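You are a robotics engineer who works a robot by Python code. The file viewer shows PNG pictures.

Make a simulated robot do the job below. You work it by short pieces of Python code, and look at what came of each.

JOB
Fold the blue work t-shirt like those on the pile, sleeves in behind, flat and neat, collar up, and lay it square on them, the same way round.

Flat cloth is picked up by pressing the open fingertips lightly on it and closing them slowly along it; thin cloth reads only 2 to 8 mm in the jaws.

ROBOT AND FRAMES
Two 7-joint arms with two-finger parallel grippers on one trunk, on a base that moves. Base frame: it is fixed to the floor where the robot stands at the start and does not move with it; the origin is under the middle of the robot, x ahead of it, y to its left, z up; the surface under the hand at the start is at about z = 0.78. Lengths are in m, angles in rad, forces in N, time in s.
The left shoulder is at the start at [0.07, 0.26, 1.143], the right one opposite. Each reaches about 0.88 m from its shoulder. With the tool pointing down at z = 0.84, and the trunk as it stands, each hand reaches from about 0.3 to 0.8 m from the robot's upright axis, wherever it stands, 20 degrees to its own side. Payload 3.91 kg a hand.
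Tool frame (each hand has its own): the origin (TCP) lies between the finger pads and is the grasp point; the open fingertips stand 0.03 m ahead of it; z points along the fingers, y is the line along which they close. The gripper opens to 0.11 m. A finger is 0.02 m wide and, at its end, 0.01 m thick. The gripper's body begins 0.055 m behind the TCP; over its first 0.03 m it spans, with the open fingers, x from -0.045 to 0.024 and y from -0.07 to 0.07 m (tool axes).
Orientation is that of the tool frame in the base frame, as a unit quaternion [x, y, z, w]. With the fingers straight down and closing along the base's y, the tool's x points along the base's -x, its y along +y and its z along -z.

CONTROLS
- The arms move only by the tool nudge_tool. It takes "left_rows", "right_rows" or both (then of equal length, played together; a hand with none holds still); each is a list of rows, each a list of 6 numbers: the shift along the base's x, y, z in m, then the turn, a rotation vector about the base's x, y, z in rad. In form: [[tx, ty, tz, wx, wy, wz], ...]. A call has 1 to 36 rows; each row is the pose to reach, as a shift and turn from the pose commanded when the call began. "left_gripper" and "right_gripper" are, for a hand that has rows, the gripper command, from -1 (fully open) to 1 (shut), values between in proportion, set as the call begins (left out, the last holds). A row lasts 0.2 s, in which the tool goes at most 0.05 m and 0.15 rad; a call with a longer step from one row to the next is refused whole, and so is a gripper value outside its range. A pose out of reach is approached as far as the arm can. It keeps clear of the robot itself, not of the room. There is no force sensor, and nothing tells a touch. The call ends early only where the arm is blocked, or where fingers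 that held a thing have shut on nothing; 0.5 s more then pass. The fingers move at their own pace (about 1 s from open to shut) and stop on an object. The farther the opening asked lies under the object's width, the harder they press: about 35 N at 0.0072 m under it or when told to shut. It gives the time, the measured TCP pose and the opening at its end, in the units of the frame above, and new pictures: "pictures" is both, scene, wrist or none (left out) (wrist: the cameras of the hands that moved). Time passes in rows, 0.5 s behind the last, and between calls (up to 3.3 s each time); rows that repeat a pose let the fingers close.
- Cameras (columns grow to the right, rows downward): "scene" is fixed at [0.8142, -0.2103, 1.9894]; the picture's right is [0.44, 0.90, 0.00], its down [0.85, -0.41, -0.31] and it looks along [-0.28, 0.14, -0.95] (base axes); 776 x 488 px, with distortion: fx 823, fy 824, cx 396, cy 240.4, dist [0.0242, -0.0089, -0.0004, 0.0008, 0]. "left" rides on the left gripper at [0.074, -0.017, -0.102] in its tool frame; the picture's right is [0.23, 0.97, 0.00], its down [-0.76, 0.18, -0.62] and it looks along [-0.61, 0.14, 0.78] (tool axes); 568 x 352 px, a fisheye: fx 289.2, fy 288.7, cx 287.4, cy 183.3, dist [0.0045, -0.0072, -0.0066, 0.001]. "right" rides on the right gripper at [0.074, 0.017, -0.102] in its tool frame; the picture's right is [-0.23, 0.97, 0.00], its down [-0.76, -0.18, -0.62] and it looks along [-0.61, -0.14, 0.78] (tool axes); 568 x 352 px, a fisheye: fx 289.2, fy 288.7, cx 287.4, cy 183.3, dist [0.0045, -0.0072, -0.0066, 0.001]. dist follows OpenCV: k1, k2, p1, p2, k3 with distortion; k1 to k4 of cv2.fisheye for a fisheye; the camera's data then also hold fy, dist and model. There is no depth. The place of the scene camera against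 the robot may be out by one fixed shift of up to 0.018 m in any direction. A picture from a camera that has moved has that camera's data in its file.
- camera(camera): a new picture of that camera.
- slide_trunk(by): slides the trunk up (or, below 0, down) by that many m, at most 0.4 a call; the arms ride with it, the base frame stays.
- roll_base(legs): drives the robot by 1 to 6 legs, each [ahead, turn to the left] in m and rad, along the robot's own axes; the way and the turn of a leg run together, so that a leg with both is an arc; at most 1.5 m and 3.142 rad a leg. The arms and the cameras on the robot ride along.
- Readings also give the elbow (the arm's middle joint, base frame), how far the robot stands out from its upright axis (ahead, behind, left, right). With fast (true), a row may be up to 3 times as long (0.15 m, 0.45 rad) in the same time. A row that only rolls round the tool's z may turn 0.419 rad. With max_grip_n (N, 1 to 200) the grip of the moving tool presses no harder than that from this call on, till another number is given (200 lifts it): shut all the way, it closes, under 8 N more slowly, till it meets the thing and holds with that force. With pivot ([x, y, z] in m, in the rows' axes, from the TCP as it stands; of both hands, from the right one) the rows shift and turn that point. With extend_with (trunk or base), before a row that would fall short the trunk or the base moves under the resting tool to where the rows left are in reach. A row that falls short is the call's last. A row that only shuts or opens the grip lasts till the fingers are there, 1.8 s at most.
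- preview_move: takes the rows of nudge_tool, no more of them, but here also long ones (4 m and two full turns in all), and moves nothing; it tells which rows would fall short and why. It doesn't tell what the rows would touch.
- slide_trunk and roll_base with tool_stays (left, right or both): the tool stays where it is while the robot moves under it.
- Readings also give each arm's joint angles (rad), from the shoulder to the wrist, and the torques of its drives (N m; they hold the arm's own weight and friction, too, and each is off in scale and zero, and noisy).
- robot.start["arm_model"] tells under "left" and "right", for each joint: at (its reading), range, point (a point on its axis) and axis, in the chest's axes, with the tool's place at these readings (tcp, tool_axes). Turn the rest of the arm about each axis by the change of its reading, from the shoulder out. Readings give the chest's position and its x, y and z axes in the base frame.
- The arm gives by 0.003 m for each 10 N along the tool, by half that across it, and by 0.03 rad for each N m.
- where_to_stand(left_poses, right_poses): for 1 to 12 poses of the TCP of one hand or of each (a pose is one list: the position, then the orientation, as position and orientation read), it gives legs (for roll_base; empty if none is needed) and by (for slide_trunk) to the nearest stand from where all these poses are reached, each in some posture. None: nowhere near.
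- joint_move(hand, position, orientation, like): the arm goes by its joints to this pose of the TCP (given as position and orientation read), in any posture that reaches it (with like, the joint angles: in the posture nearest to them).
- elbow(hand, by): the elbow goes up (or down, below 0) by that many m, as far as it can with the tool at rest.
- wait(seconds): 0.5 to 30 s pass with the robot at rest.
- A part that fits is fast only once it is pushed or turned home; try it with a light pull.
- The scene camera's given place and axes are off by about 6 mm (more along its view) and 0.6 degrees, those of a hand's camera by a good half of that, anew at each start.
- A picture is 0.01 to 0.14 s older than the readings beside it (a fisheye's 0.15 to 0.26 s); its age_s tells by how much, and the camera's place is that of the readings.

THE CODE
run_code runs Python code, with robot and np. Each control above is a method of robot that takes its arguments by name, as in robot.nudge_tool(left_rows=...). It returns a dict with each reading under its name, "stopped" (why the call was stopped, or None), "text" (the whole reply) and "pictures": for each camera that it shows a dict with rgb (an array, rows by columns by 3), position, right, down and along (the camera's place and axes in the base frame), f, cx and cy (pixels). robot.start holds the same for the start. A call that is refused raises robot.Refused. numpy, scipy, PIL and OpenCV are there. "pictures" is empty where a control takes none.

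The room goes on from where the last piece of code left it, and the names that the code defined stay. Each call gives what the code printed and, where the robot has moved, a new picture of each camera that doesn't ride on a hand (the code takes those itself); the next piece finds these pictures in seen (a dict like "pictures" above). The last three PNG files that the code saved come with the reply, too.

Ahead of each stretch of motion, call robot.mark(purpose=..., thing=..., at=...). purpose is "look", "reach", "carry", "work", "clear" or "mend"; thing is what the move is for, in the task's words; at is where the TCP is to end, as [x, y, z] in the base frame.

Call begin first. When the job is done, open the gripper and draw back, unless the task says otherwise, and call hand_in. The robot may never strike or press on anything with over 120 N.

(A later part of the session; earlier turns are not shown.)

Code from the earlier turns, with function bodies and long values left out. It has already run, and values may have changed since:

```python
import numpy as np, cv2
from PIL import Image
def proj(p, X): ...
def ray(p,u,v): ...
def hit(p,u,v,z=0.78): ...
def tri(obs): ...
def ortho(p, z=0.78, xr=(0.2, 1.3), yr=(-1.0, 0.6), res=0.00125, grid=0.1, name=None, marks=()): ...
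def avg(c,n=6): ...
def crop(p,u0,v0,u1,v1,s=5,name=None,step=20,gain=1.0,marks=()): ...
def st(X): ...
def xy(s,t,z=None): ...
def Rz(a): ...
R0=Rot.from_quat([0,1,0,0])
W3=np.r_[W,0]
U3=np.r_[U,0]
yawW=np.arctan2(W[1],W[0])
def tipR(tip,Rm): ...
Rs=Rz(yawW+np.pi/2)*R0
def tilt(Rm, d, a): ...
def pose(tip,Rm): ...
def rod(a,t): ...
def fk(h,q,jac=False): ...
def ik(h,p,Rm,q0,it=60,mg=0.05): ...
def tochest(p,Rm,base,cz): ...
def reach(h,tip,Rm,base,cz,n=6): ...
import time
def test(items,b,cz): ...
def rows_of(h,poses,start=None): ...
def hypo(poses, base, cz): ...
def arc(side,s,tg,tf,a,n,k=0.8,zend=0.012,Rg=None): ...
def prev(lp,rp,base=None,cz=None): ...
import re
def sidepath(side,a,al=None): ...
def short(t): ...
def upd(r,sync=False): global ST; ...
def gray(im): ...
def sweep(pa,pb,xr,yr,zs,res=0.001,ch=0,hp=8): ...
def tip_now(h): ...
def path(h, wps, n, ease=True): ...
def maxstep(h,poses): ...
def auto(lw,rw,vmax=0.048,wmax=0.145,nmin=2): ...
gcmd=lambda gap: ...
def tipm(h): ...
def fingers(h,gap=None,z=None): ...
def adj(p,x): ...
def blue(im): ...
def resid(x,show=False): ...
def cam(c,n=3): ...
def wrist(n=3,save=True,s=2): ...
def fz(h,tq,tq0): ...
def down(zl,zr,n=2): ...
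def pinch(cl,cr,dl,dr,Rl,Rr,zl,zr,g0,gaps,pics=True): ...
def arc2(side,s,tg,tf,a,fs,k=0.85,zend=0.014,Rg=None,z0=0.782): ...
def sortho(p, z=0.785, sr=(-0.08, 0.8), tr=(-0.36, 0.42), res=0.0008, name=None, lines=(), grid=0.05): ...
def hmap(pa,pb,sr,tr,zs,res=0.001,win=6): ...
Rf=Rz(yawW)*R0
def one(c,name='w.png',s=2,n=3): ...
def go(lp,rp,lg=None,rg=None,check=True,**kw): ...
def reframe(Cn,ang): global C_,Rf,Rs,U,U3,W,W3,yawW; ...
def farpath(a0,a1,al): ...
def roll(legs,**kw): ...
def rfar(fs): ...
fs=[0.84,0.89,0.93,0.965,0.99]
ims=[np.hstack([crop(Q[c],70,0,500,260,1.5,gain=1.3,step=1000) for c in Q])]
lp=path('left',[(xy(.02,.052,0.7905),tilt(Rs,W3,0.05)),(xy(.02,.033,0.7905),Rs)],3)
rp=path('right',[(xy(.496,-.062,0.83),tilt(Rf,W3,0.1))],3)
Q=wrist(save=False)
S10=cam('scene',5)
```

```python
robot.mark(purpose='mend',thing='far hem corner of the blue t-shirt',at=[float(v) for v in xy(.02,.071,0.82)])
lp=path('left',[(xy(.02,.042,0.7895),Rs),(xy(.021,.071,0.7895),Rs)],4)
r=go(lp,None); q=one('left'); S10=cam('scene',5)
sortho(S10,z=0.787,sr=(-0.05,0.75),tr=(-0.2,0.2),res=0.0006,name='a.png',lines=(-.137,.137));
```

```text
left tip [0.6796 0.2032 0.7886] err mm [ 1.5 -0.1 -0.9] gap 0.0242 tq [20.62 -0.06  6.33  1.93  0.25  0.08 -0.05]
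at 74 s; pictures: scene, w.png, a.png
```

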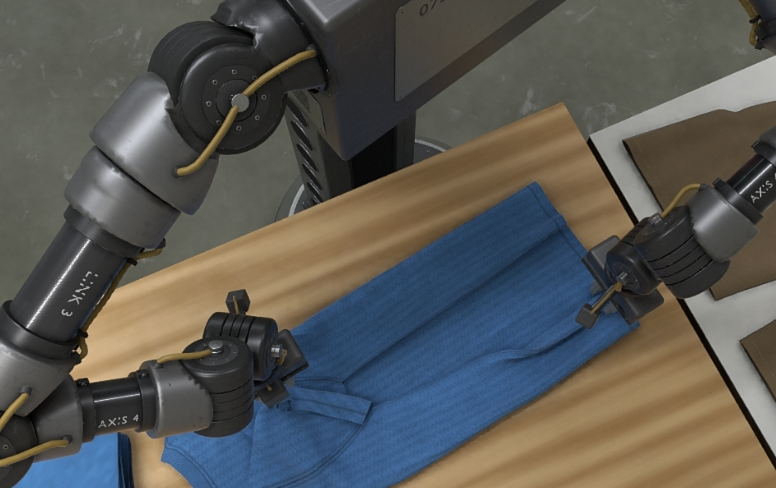

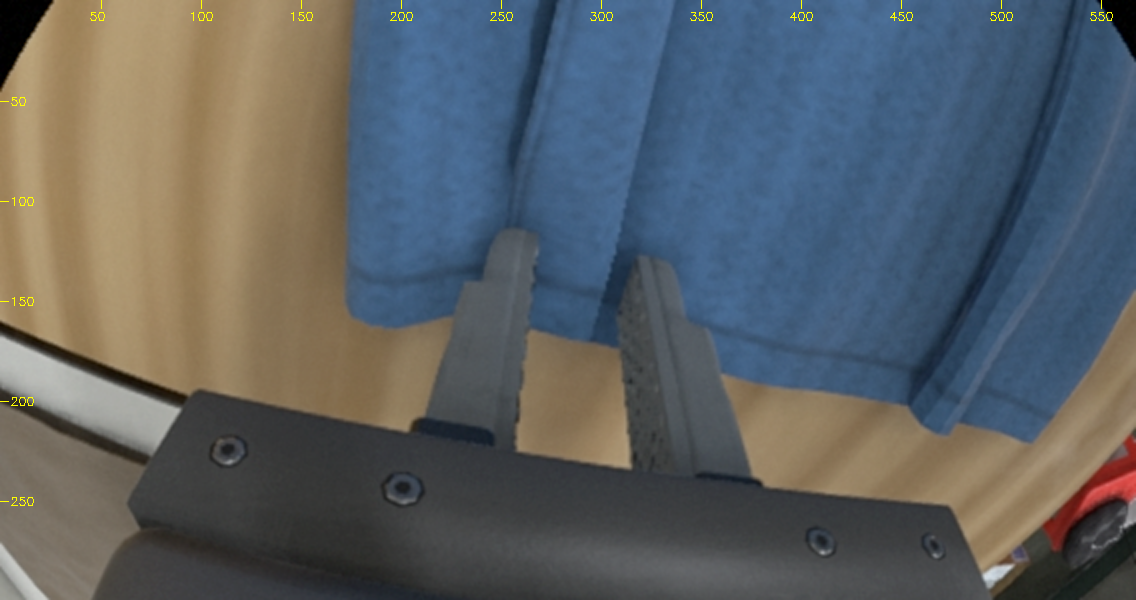

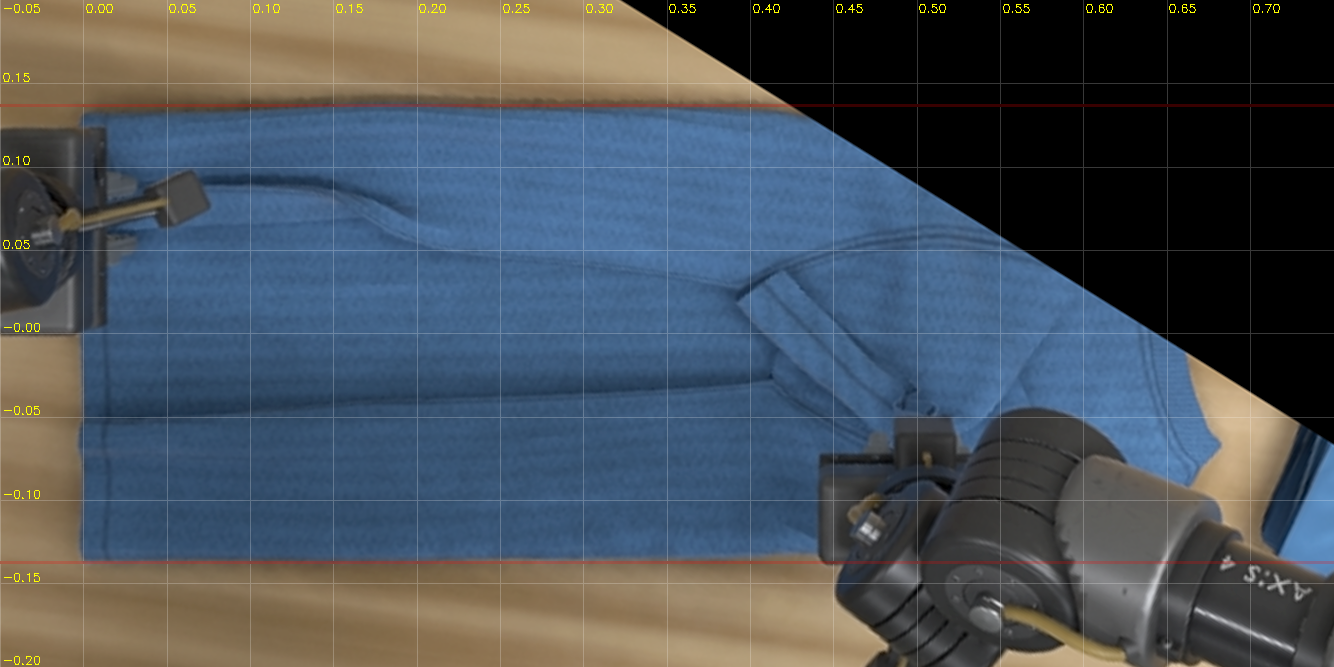

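```python
Qa=cam('right',5)
robot.mark(purpose='mend',thing='turned-in near shoulder corner',at=[float(v) for v in xy(.606,-.088,0.818)])
lp,rp=auto([(xy(.021,.071,0.83),Rs),(xy(.02,.06,0.90),Rs)],[(xy(.55,-.075,0.845),Rf),(xy(.603,-.087,0.82),Rf),(xy(.607,-.088,0.7885),Rf)],vmax=0.035)
r=go(lp,rp,None,0.003); Q=wrist(); S14=cam('scene',8)
sortho(S14,z=0.79,sr=(-0.05,0.75),tr=(-0.2,0.2),res=0.0006,name='a.png',lines=(-.137,.137))
zs=np.arange(0.778,0.83,0.001)
for pa,pb in ((S14,Qa),(S14,Q['right'])):
    H,Cf=hmap(pa,pb,(0.36,0.59),(-0.10,0.09),zs)
    print('t\\s   ',' '.join(f'{v:4.2f}' for v in np.arange(0.37,0.59,0.02)))
    for i in range(10,190,15): print(f'{0.09-i*0.001:6.3f}',' '.join(f'{(H[i,j]-0.78)*1000:4.0f}' if Cf[i,j]>0.6 else '   .' for j in range(10,230,20)))
```

```text
left tip [0.6683 0.2031 0.8997] err mm [ 1.2 -0.  -0.3] gap 0.0242 tq [19.87  0.87  6.62  1.04  0.23  0.33 -0.16]
right tip [ 0.5817 -0.3959  0.787 ] err mm [ 1.   0.  -1.5] gap 0.002 tq [ 3.73 13.18  2.88  3.54  0.18  0.12 -0.02]
t\s    0.37 0.39 0.41 0.43 0.45 0.47 0.49 0.51 0.53 0.55 0.57
 0.080    .    .    .    .    .    7    .    .    .   21    .
 0.065    .    .   18   19    .    .    .    .    .    .    .
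 0.050   11    .    .    .    .    .   29   29    .    .    .
 0.035    8    .    .   19    .    .   29   29    .    .    .
 0.020    7    .   23   20    .    .   27   29    .    .    .
 0.005    4   19   21    .    4    .    .   27    .    .    .
-0.010    4   16   18   23   30    .    .    .    .    .    .
-0.025   12   12    .   21   21    .    .    .    .    .    .
-0.040   13    .   11   11   18   19    .    .    .   14   16
-0.055    9   10    9   11    .   20    .    .    .    .   19
-0.070   10   11   10   11   11   18   19    .    .   13    .
-0.085   11   12   12   10   13   10    9    9    9   12    .
t\s    0.37 0.39 0.41 0.43 0.45 0.47 0.49 0.51 0.53 0.55 0.57
 0.080    .   35    .    .    .    .    .   26    .    .    .
 0.065    .    .    .    .    .    .   42    .   11    .   42
 0.050    .    .    .    .    .    .   42   24    .    .   43
 0.035    6    .    .    .    .    .    .    .    .    .   44
 0.020    .    .   47   18    .    .    .    .    .    .    .
 0.005    .    .   49   26    .    .    .    .    .    .    .
-0.010    .    .    .    .   27    .   44    .    .    .    .
-0.025    .    .    .   13   26   27    .    .    .    .    .
-0.040    .    .    .    8   19   23    .    .    .   17   14
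-0.055    .    .    .    .    7   31    .    .    .    .    .
-0.070    .    .    .    .    .    7   18    .    .   12   -2
-0.085    .    .    .    .    .    8    7    7    8   11    .
at 75 s; pictures: scene, w.png, a.png
```

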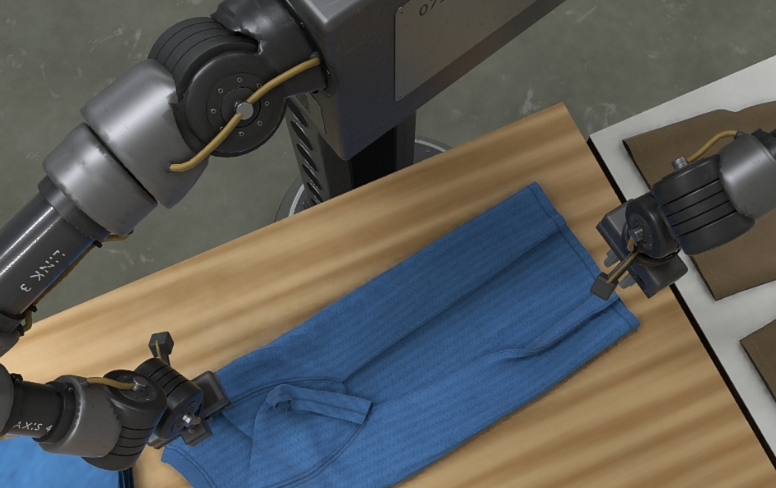

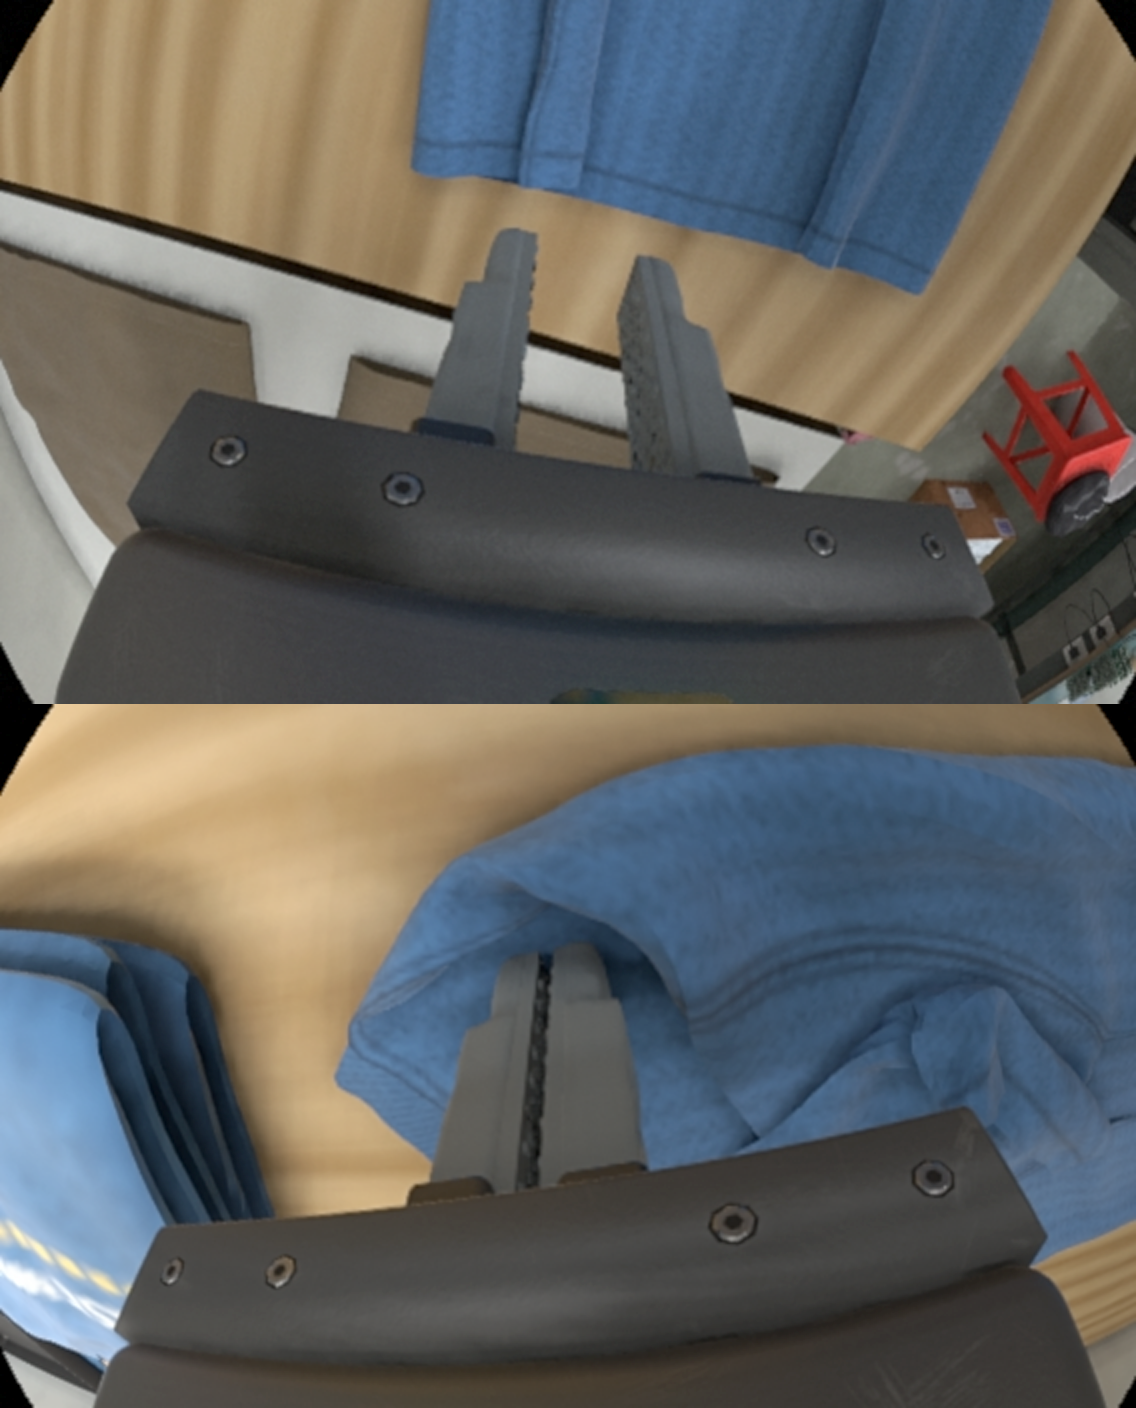

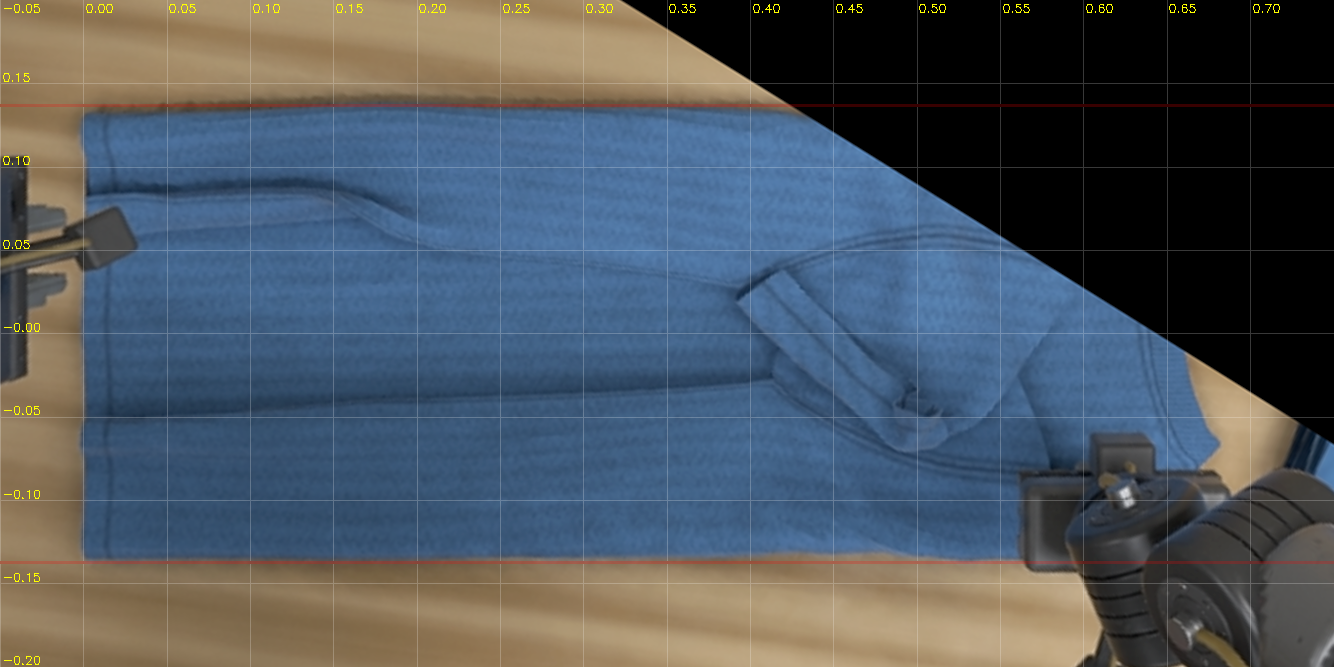

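```python
robot.mark(purpose='mend',thing='turned-in near shoulder corner',at=[float(v) for v in xy(.645,-.125,0.82)])
ims=[]
for s_,t_ in ((.622,-.106),(.638,-.121)):
    r=go(None,path('right',[(xy(s_,t_,0.789),Rf)],2)); q=cam('right',2); ims.append(crop(q,30,0,538,260,2,gain=1.25,step=50))
Image.fromarray(np.vstack(ims)).save('w.png')
sortho(q,z=0.787,sr=(0.5,0.76),tr=(-0.18,0.0),res=0.0003,name='b.png',lines=(-.137,),grid=0.02);
```

```text
right tip [ 0.5665 -0.4126  0.7875] err mm [ 2.1  0.1 -1.5] gap 0.002 tq [ 2.17 15.28  2.59  2.99  0.13  0.28 -0.2 ]
right tip [ 0.5526 -0.4298  0.7878] err mm [ 1.5  0.4 -1.2] gap 0.002 tq [ 1.62 15.58  1.63  2.63  0.02  0.3  -0.19]
at 77 s; pictures: scene, w.png, b.png
```

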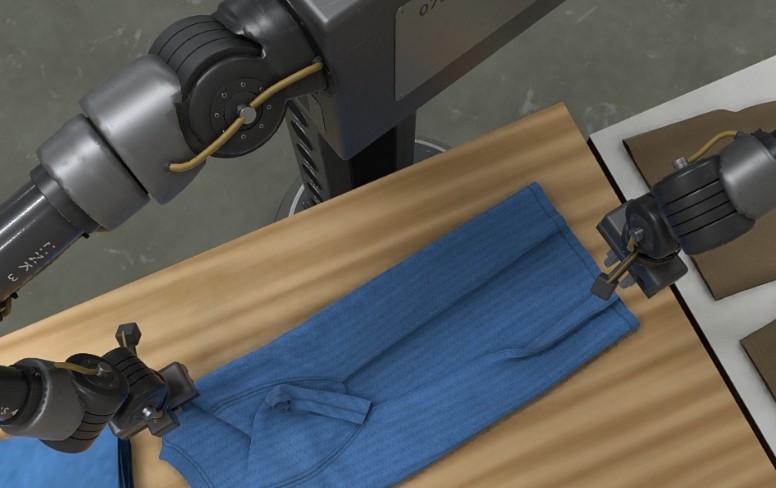

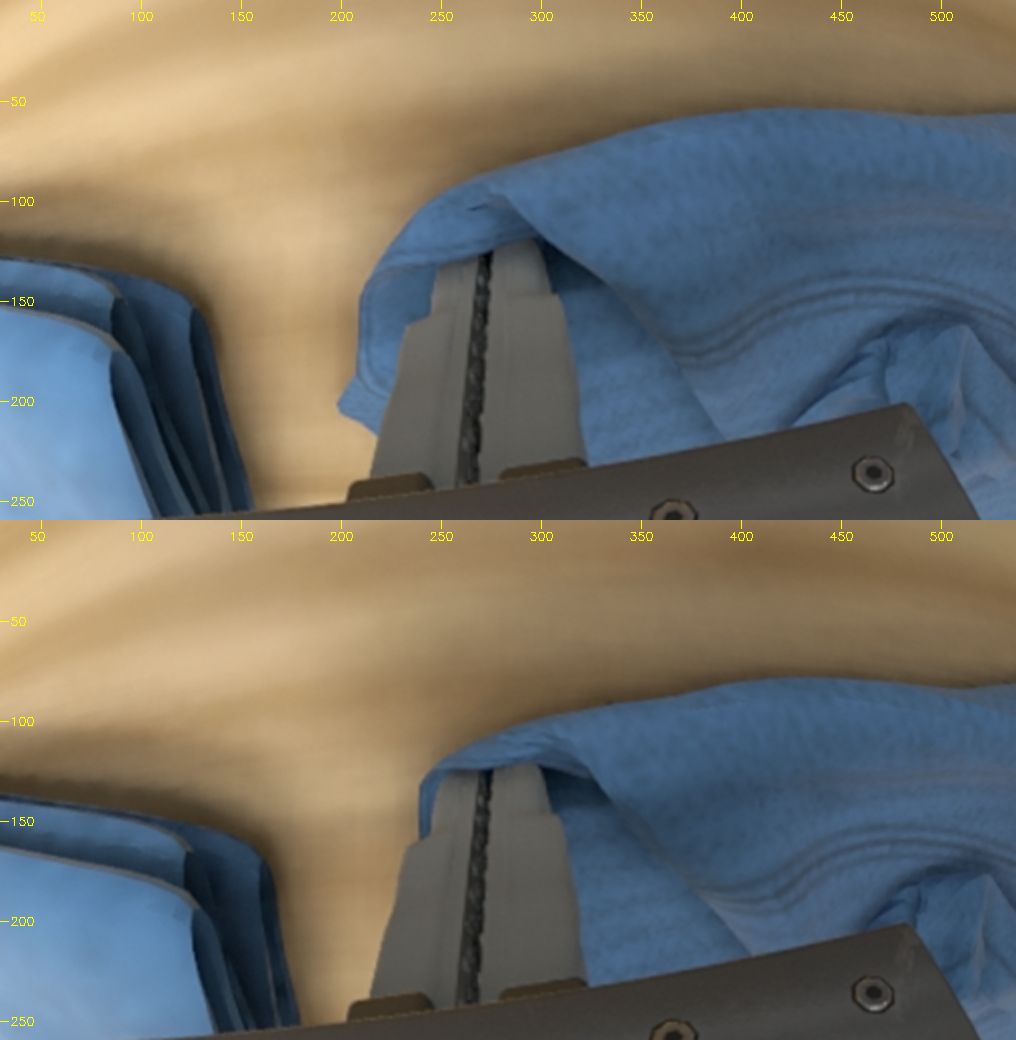

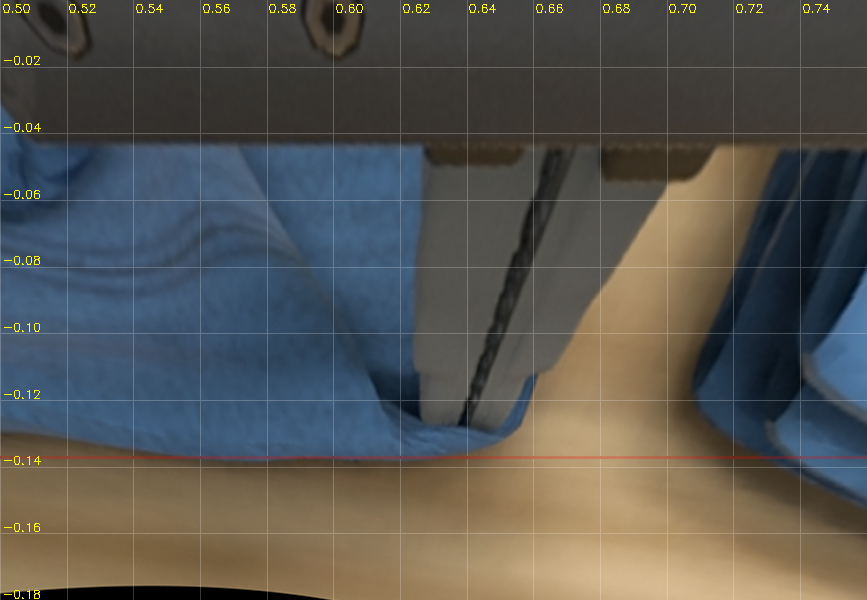

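```python
robot.mark(purpose='clear',thing='near shoulder corner',at=[float(v) for v in xy(.56,0.0,0.93)])
_,rp=auto(None,[(xy(.645,-.123,0.796),Rf),(xy(.647,-.122,0.82),Rf),(xy(.62,-.08,0.875),Rf),(xy(.54,0.02,0.90),Rf)],vmax=0.03)
r=go(None,rp,None,0.045); Q=wrist(); S15=cam('scene',8)
sortho(S15,z=0.79,sr=(-0.05,0.75),tr=(-0.2,0.2),res=0.0006,name='a.png',lines=(-.137,.137))
sortho(Q['right'],z=0.79,sr=(0.2,0.75),tr=(-0.05,0.25),res=0.0005,name='b.png',lines=(.137,),grid=0.02);
```

```text
right tip [ 0.6828 -0.3182  0.8987] err mm [ 1.6 -0.  -1.3] gap 0.0452 tq [ 9.85  9.16  5.76  2.16  0.02  0.15 -0.09]
at 80 s; pictures: scene, w.png, a.png, b.png
```

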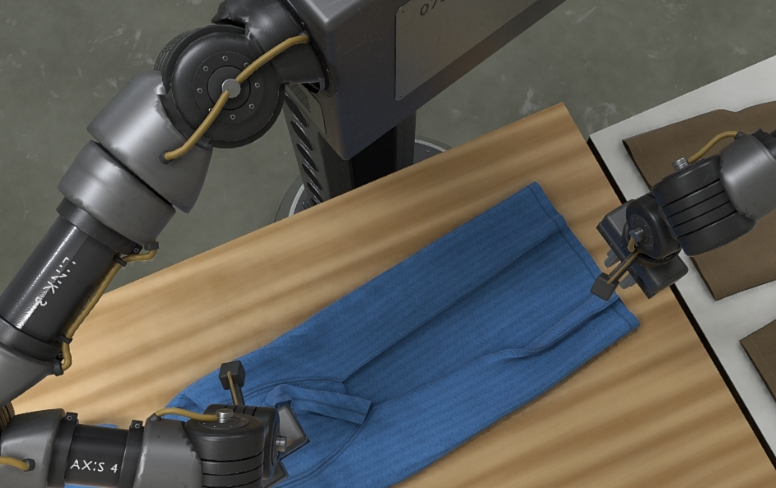

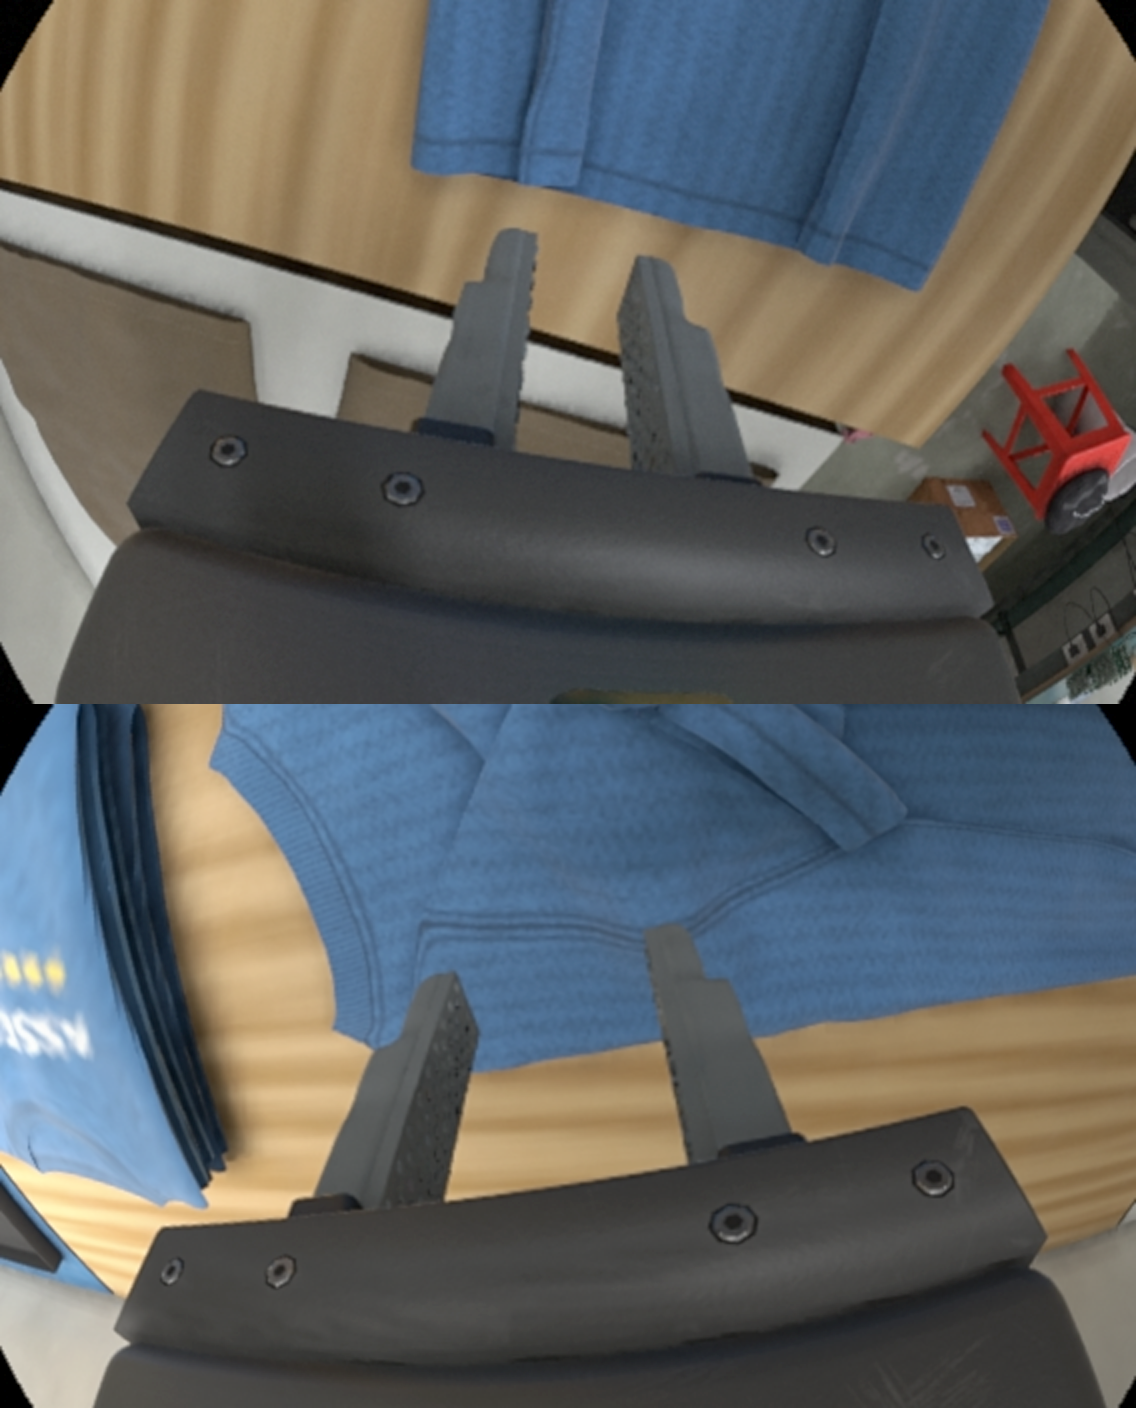

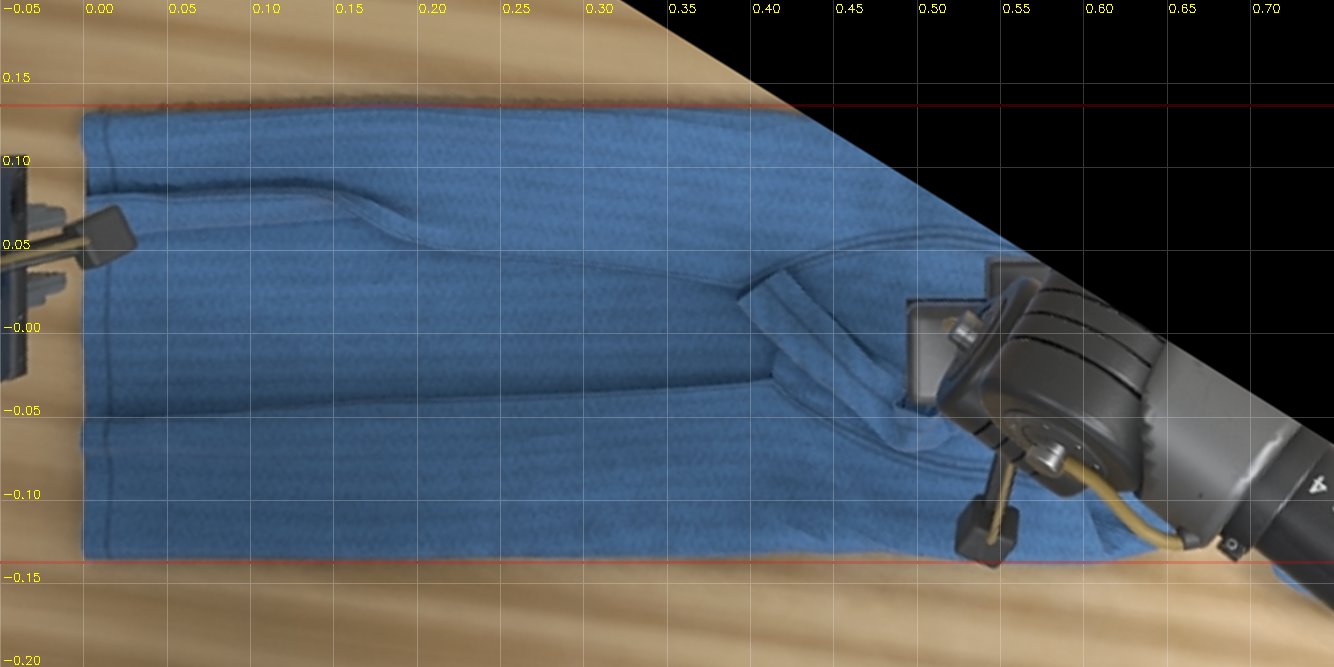

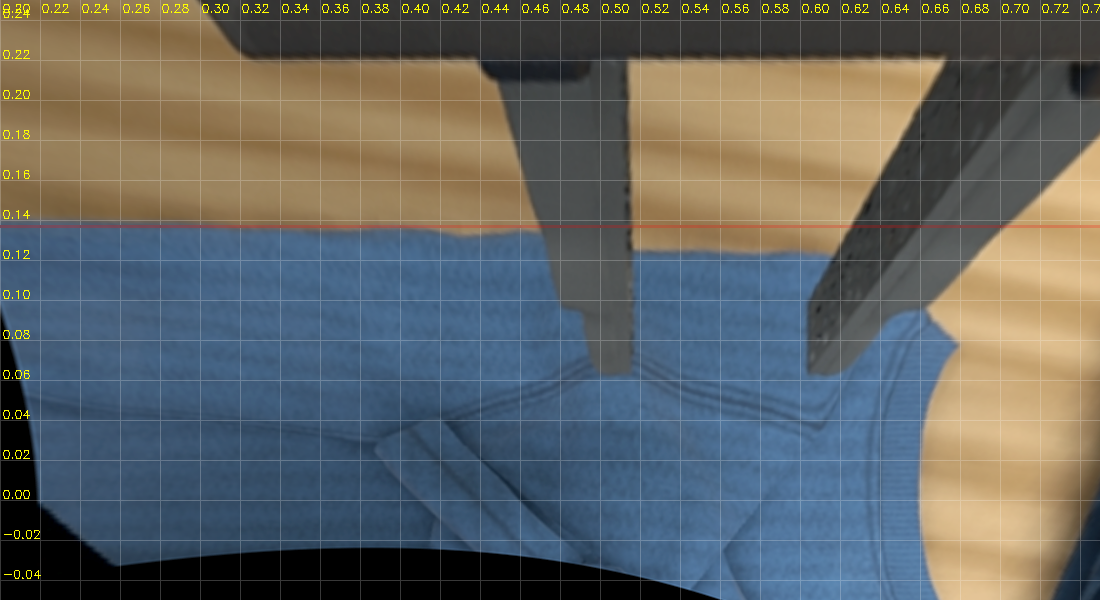

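```python
Rb=Rz(yawW+np.pi)*R0
TL,TR=-0.117,0.115
def hemarc(fs,t,a=0.45,s0=0.046,s1=0.615,h=0.245):
    out=[]
    for f in fs:
        c=1-2*f; out.append((xy(s0+(s1-s0)*f,t,0.785+0.03*min(1,2*f)+h*(1-c*c)),tilt(Rb,-U3,a*min(1,1.6*f)+1e-4)))
    return out
def pairs(fn): return fn(TL),fn(TR)
def seqA(t): return [(xy(.028,t,.86),Rb),(xy(.028,t,.785),Rb)]+hemarc([.15,.3,.45],t)
def seqB(t): return hemarc([.45,.6,.8,1],t)+[(xy(.6,t,.87),Rb)]
def seqC(t): return [(xy(.35,t,.86),Rb),(xy(.35,t,.785),Rb),(xy(.5,t,1.0),Rb),(xy(.55,t,1.2),tilt(Rb,-U3,0.6))]
t0=time.time()
for cz in (1.323,):
  for th in (40,55,70):
    for bx in (0.14,0.2):
      print('A',cz,th,bx,[(by,short(prev(*pairs(seqA),(bx,by,np.radians(th)),cz))) for by in (-0.15,-0.22,-0.3)])
print(time.time()-t0)
```

```text
A 1.323 40 0.14 [(-0.15, 'l:4,5(0.053);r:1,2(0.005)'), (-0.22, 'l:5(0.086);r:1,2,3(0.069)'), (-0.3, 'l:5(0.024);r:1,2,3(0.143)')]
A 1.323 40 0.2 [(-0.15, 'l:4,5(0.03)'), (-0.22, 'l:5(0.063);r:1,2,3(0.038)'), (-0.3, 'r:1,2,3(0.116)')]
A 1.323 55 0.14 [(-0.15, 'l:3,4,5(0.094)'), (-0.22, 'l:3,4,5(0.003);r:2(0.043)'), (-0.3, 'l:2,4,5(0.012);r:1,2,3(0.062)')]
A 1.323 55 0.2 [(-0.15, 'l:4,5(0.127)'), (-0.22, 'l:4,5(0.062)'), (-0.3, 'l:5(0.086);r:1,2,3(0.036)')]
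A 1.323 70 0.14 [(-0.15, 'l:1,2,3,4,5(0.074)'), (-0.22, 'l:1,2,3,4,5(0.068)'), (-0.3, 'l:1,2,3,4,5(0.081);r:2(0.038)')]
A 1.323 70 0.2 [(-0.15, 'l:1,2,3,4,5(0.016)'), (-0.22, 'l:1,2,3,4,5(0.009)'), (-0.3, 'l:1,2,3,4,5(0.023)')]
7.718320608139038
at 80 s; pictures: scene
```

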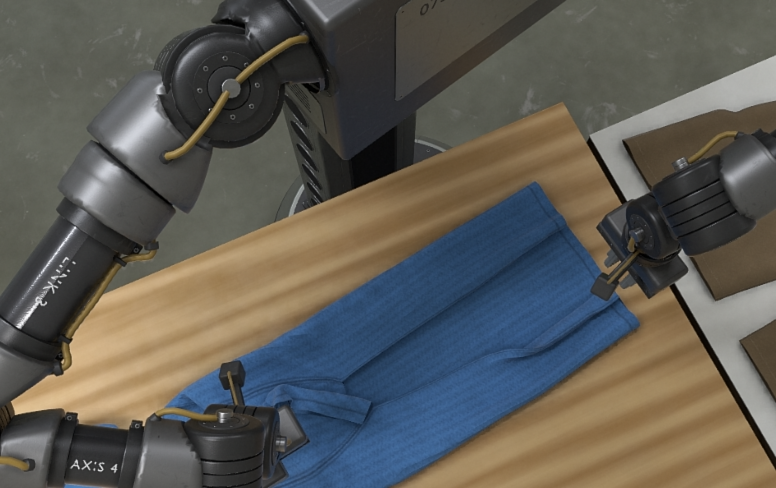

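```python
def why(t):
    if 'every row' in t: return 'OK'
    return ';'.join(m[0][0]+':'+m[1].replace(' ','')+'('+m[2][:22]+' '+m[3]+')' for m in re.findall(r'(\w+) hand would fall short: row ([\d, ]+) \(row \d+: (.*?); short by ([\d.]+)',t))
def seqA(t): return [(xy(.028,t,.86),Rb),(xy(.028,t,.785),Rb)]+hemarc([.12,.25],t)
def seqB(t): return hemarc([.25,.4,.6,.8,1],t)+[(xy(.6,t,.86),Rb)]
for cz in (1.25,1.323):
  for bx,by in ((0.14,-0.15),(0.14,-0.22),(0.2,-0.15),(0.2,-0.22)):
      print('A',cz,bx,by,[(th,why(prev(*pairs(seqA),(bx,by,np.radians(th)),cz))) for th in (35,45,55)])
      print('   B',[(th,why(prev(*pairs(seqB),(bx,by,np.radians(th)),cz))) for th in (-15,0,15)])
```

```text
A 1.25 0.14 -0.15 [(35, 'r:1,2(joint 3 at its end (1  0.011)'), (45, 'l:4(joint 2, 5 at its end  0.049)'), (55, 'l:3,4(joint 2, 5 at its end  0.043)')]
   B [(-15, 'l:1,4,5,6(joint 3, 4 at its end  0.035);r:1,2,3,4,5,6(joint 7 at its end (1  0.766)'), (0, 'l:3,4,5,6(the arm would meet the 0.018);r:1,2,3,4,5,6(joint 5, 7 at its end  0.656)'), (15, 'l:3,4,5,6(the arm would meet the 0.088)')]
A 1.25 0.14 -0.22 [(35, 'r:1,2,3(joint 3 at its end (1  0.077)'), (45, 'r:1,2(joint 3 at its end (1  0.023)'), (55, 'l:4(joint 2, 5 at its end  0.085)')]
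   B [(-15, 'l:1,2,5,6(joint 3, 4 at its end  0.101);r:1,2,3,4,5,6(joint 7 at its end (1  0.825)'), (0, 'l:4,5,6(the arm would meet the 0.078);r:1,2,3,4,5,6(joint 5, 7 at its end  0.716)'), (15, 'l:3,4,5,6(the arm would meet the 0.048)')]
A 1.25 0.2 -0.15 [(35, 'OK'), (45, 'l:4(joint 2, 5 at its end  0.011)'), (55, 'l:4(joint 2, 5 at its end  0.089)')]
   B [(-15, 'l:1,2,4,5,6(joint 3, 4 at its end  0.098);r:1,2,3,4,5,6(joint 7 at its end (1  0.74)'), (0, 'l:3,4,5,6(the arm would meet the 0.059);r:1,2,3,4,5,6(joint 5, 7 at its end  0.635)'), (15, 'l:3,4,5,6(the arm would meet the 0.088)')]
A 1.25 0.2 -0.22 [(35, 'r:1,2,3(joint 2, 3 at its end  0.043)'), (45, 'r:2(joint 3 at its end (1  0.029)'), (55, 'l:4(joint 2, 5 at its end  0.011)')]
   B [(-15, 'l:1,2,3,5,6(joint 3, 4 at its end  0.151);r:1,2,3,4,5,6(joint 7 at its end (1  0.8)'), (0, 'l:1,2,3,4,5,6(joint 3, 4 at its end  0.049);r:1,2,3,4,5,6(joint 5, 7 at its end  0.698)'), (15, 'l:3,4,5,6(the arm would meet the 0.039)')]
A 1.323 0.14 -0.15 [(35, 'r:1,2,3(joint 3 at its end (1  0.031)'), (45, 'l:4(joint 2, 5 at its end  0.055);r:2(joint 3 at its end (1  0.014)'), (55, 'l:3,4(the arm would meet the 0.065)')]
   B [(-15, 'l:4,5,6(joint 2, 5 at its end  0.033);r:1,2,3,4,5,6(joint 5, 7 at its end  0.754)'), (0, 'l:3,4,5,6(joint 2, 5 at its end  0.011);r:1,2,3,4,5,6(joint 5, 7 at its end  0.642)'), (15, 'l:3,4,5,6(joint 2, 5 at its end  0.087)')]
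A 1.323 0.14 -0.22 [(35, 'r:1,2,3(joint 3 at its end (1  0.095)'), (45, 'r:1,2,3(joint 3 at its end (1  0.042)'), (55, 'l:4(joint 2, 5 at its end  0.088);r:2(joint 3 at its end (1  0.043)')]
   B [(-15, 'l:1,2,5,6(joint 3, 4 at its end  0.046);r:1,2,3,4,5,6(joint 7 at its end (1  0.812)'), (0, 'l:4,5,6(joint 2, 5 at its end  0.079);r:1,2,3,4,5,6(joint 5, 7 at its end  0.704)'), (15, 'l:3,4,5,6(joint 2, 5 at its end  0.037);r:1(joint 2, 3 at its end  0.005)')]
A 1.323 0.2 -0.15 [(35, 'r:2(joint 3 at its end (1  0.063)'), (45, 'l:4(joint 2, 5 at its end  0.02)'), (55, 'l:4(joint 2, 5 at its end  0.092)')]
   B [(-15, 'l:1,2,4,5,6(joint 3, 4 at its end  0.06);r:1,2,3,4,5,6(joint 7 at its end (1  0.726)'), (0, 'l:3,4,5,6(joint 2, 5 at its end  0.014);r:1,2,3,4,5,6(joint 5, 7 at its end  0.622)'), (15, 'l:3,4,5,6(joint 2, 5 at its end  0.086)')]
A 1.323 0.2 -0.22 [(35, 'r:1,2,3(joint 2, 3 at its end  0.063)'), (45, 'r:1,2(joint 3 at its end (1  0.011)'), (55, 'l:4(joint 2, 5 at its end  0.02)')]
   B [(-15, 'l:1,2,3,5,6(joint 3, 4 at its end  0.113);r:1,2,3,4,5,6(joint 7 at its end (1  0.789)'), (0, 'l:1,4,5,6(joint 3, 4 at its end  0.007);r:1,2,3,4,5,6(joint 5, 7 at its end  0.684)'), (15, 'l:3,4,5,6(joint 2, 5 at its end  0.034)')]
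at 80 s; pictures: scene
```

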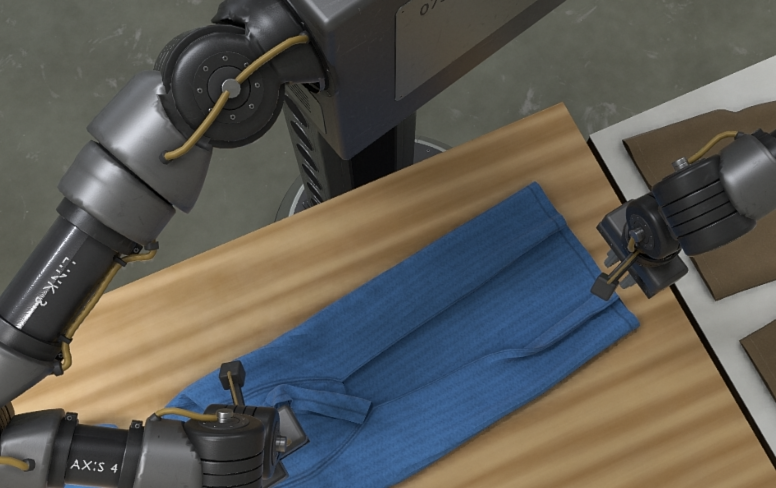

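```python
def withlead(seq):
    out=[]
    for h,s_ in zip(('left','right'),seq):
        out.append([(s_[0][0]+[0,0,0.02],Rz(-1.2)*s_[0][1])]+s_ if h=='right' else [(s_[0][0]+[0,0,0.02],Rz(-0.5)*s_[0][1])]+s_)
    return out
def seqA(t): return [(xy(.028,t,.86),Rb),(xy(.028,t,.785),Rb)]+hemarc([.12,.25,.35],t,a=0)
def seqB(t,a=0): return hemarc([.35,.5,.65,.8,1],t,a=a)+[(xy(.6,t,.86),Rb)]
for cz in (1.25,):
  for bx,by in ((0.14,-0.13),(0.14,-0.2),(0.2,-0.13),(0.2,-0.2)):
      print('A',cz,bx,by,[(th,why(prev(*pairs(seqA),(bx,by,np.radians(th)),cz))) for th in (30,40,50)])
      print('   B',[(th,why(prev(*withlead(pairs(seqB)),(bx,by,np.radians(th)),cz))) for th in (-20,-10,0,15)])
```

```text
A 1.25 0.14 -0.13 [(30, 'r:1,2,3(joint 3 at its end (1  0.02)'), (40, 'l:5(joint 2, 5 at its end  0.025)'), (50, 'l:4,5(joint 2, 5 at its end  0.072)')]
   B [(-20, 'l:1,2,4,5,6,7(joint 3, 4 at its end  0.06);r:1,2,3,4,5,6,7(joint 2, 5 at its end  0.186)'), (-10, 'l:4,5,6,7(the arm would meet the 0.061);r:1,2,3,4,6,7(joint 2 at its end (1  0.115)'), (0, 'l:5,6,7(joint 2, 5 at its end  0.011);r:1,2,3(joint 2 at its end (1  0.045)'), (15, 'l:4,5,6,7(joint 2 at its end (1  0.022)')]
A 1.25 0.14 -0.2 [(30, 'r:1,2,3(joint 2, 3 at its end  0.085)'), (40, 'r:1,2,3(joint 3 at its end (1  0.031)'), (50, 'l:5(joint 2, 5 at its end  0.046)')]
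   B [(-20, 'l:1,2,3,4,5,6,7(joint 3, 4 at its end  0.122);r:1,2,3,4,5,6,7(the arm would meet the 0.279)'), (-10, 'l:1,2,4,5,6(joint 3, 4 at its end  0.025);r:1,2,3,4,5(joint 2, 5 at its end  0.172)'), (0, 'l:6,7(joint 2, 5 at its end  0.093);r:1,2,3,4(joint 2 at its end (1  0.102)'), (15, 'l:5,6,7(joint 2, 5 at its end  0.049)')]
A 1.25 0.2 -0.13 [(30, 'r:2(joint 2, 3 at its end  0.01)'), (40, 'OK'), (50, 'l:5(joint 2, 5 at its end  0.074)')]
   B [(-20, 'l:1,2,3,4(joint 4 at its end (1  0.116);r:1,2,3,4,5(the arm would meet the 0.242)'), (-10, 'l:1,2,5,6,7(joint 3, 4 at its end  0.054);r:1,2,3,4,5,6,7(joint 2, 5 at its end  0.077)'), (0, 'l:4,5,6,7(the arm would meet the 0.052);r:1,2,3,4,5,6,7(joint 2 at its end (1  0.011)'), (15, 'l:4,5,6,7(joint 2 at its end (1  0.022)')]
A 1.25 0.2 -0.2 [(30, 'r:1,2,3(joint 2, 3 at its end  0.057)'), (40, 'r:2(joint 3 at its end (1  0.057)'), (50, 'OK')]
   B [(-20, 'l:1,2,3,4,5,6(joint 3, 4 at its end  0.164);r:1,2,3,4,5,6(the arm would meet the 0.291)'), (-10, 'l:1,2,3(joint 3, 4 at its end  0.107);r:1,2,3,4(joint 2, 5 at its end  0.141)'), (0, 'l:1,2,5,6,7(joint 4 at its end (1  0.038);r:1,2,3,4,5,6,7(joint 2 at its end (1  0.069)'), (15, 'l:5,6,7(joint 2, 5 at its end  0.049)')]
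at 80 s; pictures: scene
```

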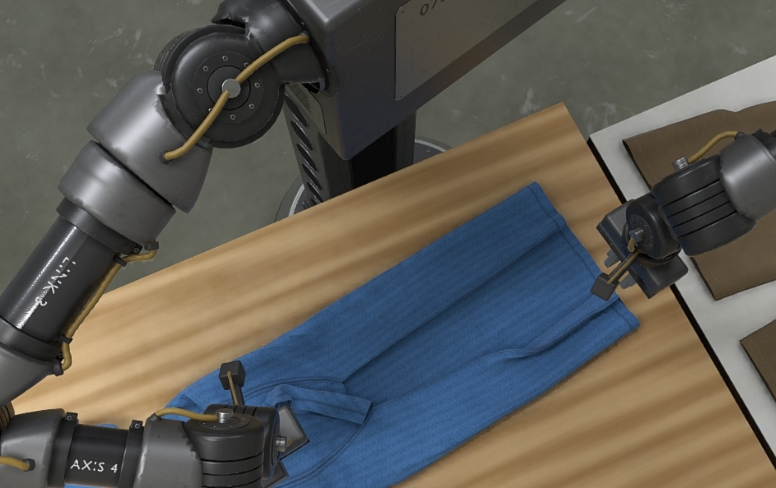

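```python
def hemarc(fs,t,Rg,a=0.4,s0=0.046,s1=0.615,h=0.24):
    out=[]
    for f in fs:
        c=1-2*f; out.append((xy(s0+(s1-s0)*f,t,0.785+0.03*min(1,2*f)+h*(1-c*c)),tilt(Rg,-U3,a*f+1e-4)))
    return out
def two(fn): return fn(0.115,Rb),fn(-0.117,Rf)
def sA(t,Rg,fe=0.45): return [(xy(.028,t,.86),Rg),(xy(.028,t,.785),Rg)]+hemarc([.12,.25,fe],t,Rg)
def sB(t,Rg,f0=0.45): return [(hemarc([f0],t,Rg)[0][0],Rz(-1.2)*Rg if t>0 else Rg)]+hemarc([f0,.6,.8,1],t,Rg)+[(xy(.6,t,.86),Rg)]
for cz in (1.25,1.323):
  for bx,by in ((0.16,0.02),(0.2,0.03),(0.24,0.035)):
      print('A',cz,bx,by,[(th,why(prev(*two(sA),(bx,by,np.radians(th)),cz))) for th in (0,13,25)])
      print('   B',[(th,why(prev(*two(sB),(bx,by,np.radians(th)),cz))) for th in (-25,-35,-45)])
```

```text
A 1.25 0.16 0.02 [(0, 'l:5(joint 2, 5 at its end  0.069);r:1,2,3,4,5(joint 7 at its end (1  0.496)'), (13, 'l:4,5(joint 2 at its end (1  0.064);r:1,2,3,4,5(joint 7 at its end (1  0.428)'), (25, 'l:1,2,3,4,5(joint 2 at its end (1  0.005);r:1,2,3,4,5(joint 7 at its end (1  0.36)')]
   B [(-25, 'l:4,5,6(joint 3, 5 at its end  0.138);r:1,2,3(joint 4, 5, 7 at its e 0.422)'), (-35, 'l:4,5,6(joint 3, 5 at its end  0.077);r:1,2,3(joint 3, 4, 7 at its e 0.455)'), (-45, 'l:4,5,6(joint 3, 5 at its end  0.02);r:1,2,3(joint 3, 4, 7 at its e 0.505)')]
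A 1.25 0.2 0.03 [(0, 'l:5(joint 2, 5 at its end  0.05);r:1,2,3,4,5(joint 7 at its end (1  0.491)'), (13, 'l:4,5(joint 2, 5 at its end  0.02);r:1,2,3,4,5(joint 7 at its end (1  0.426)'), (25, 'l:3,4,5(joint 2 at its end (1  0.08);r:1,2,3,4,5(joint 5, 7 at its end  0.366)')]
   B [(-25, 'l:4,5,6(joint 2, 3 at its end  0.106);r:1,2,3(joint 3, 4, 7 at its e 0.376)'), (-35, 'l:4,5,6(joint 3 at its end (1  0.055);r:1,2,3(joint 3, 4, 7 at its e 0.428)'), (-45, 'l:5,6(joint 3, 5 at its end  0.193);r:1,2,3(joint 3, 4, 7 at its e 0.486)')]
A 1.25 0.24 0.035 [(0, 'l:5(the arm would meet the 0.042);r:1,2,3,4,5(joint 7 at its end (1  0.489)'), (13, 'l:5(joint 2, 5 at its end  0.131);r:1,2,3,4,5(joint 5, 7 at its end  0.432)'), (25, 'l:3,4,5(joint 2, 5 at its end  0.012);r:1,2,3,4,5(joint 7 at its end (1  0.382)')]
   B [(-25, 'l:4,5,6(the arm would meet the 0.097);r:1,2,3(joint 3, 4, 7 at its e 0.373)'), (-35, 'l:4,5,6(joint 3 at its end (1  0.032);r:1,2,3(joint 3, 4 at its end  0.421)'), (-45, 'l:5,6(joint 3, 5 at its end  0.166);r:1,2,3(joint 3, 4 at its end  0.47)')]
A 1.323 0.16 0.02 [(0, 'l:5(joint 2 at its end (1  0.071);r:1,2,3,4,5(joint 3, 7 at its end  0.481)'), (13, 'l:4,5(joint 2 at its end (1  0.083);r:1,2,3,4,5(joint 7 at its end (1  0.419)'), (25, 'l:1,2,3,4,5(joint 2 at its end (1  0.02);r:1,2,3,4,5(joint 7 at its end (1  0.351)')]
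   B [(-25, 'l:4,5,6(joint 3 at its end (1  0.129);r:1,2,3(joint 3, 7 at its end  0.372)'), (-35, 'l:4,5,6(joint 3 at its end (1  0.071);r:1,2,3(joint 3, 7 at its end  0.429)'), (-45, 'l:4,5,6(joint 3 at its end (1  0.021);r:1,2,3,5(joint 3, 4, 7 at its e 0.483)')]
A 1.323 0.2 0.03 [(0, 'l:5(joint 2, 5 at its end  0.05);r:1,2,3,4,5(joint 7 at its end (1  0.477)'), (13, 'l:4,5(joint 2, 5 at its end  0.029);r:1,2,3,4,5(joint 5, 7 at its end  0.417)'), (25, 'l:2,3,4,5(joint 2 at its end (1  0.03);r:1,2,3,4,5(joint 7 at its end (1  0.36)')]
   B [(-25, 'l:4,5,6(joint 2, 3 at its end  0.105);r:1,2,3(joint 4, 5, 7 at its e 0.369)'), (-35, 'l:4,5,6(joint 3 at its end (1  0.054);r:1,2,3(joint 3, 4, 7 at its e 0.398)'), (-45, 'l:5,6(joint 3 at its end (1  0.194);r:1,2,3(joint 3, 4, 7 at its e 0.448)')]
A 1.323 0.24 0.035 [(0, 'l:5(joint 2, 5 at its end  0.033);r:1,2,3,4,5(joint 7 at its end (1  0.483)'), (13, 'l:5(joint 2, 5 at its end  0.133);r:1,2,3,4,5(joint 7 at its end (1  0.427)'), (25, 'l:3,4,5(joint 2, 5 at its end  0.032);r:1,2,3,4,5(joint 7 at its end (1  0.372)')]
   B [(-25, 'l:4,5,6(joint 2 at its end (1  0.094);r:1,2,3(joint 4, 5, 7 at its e 0.352)'), (-35, 'l:4,5,6(joint 3 at its end (1  0.034);r:1,2,3(joint 3, 4, 7 at its e 0.374)'), (-45, 'l:5,6(joint 3 at its end (1  0.174);r:1,2,3(joint 3, 4, 7 at its e 0.426)')]
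at 80 s; pictures: scene
```

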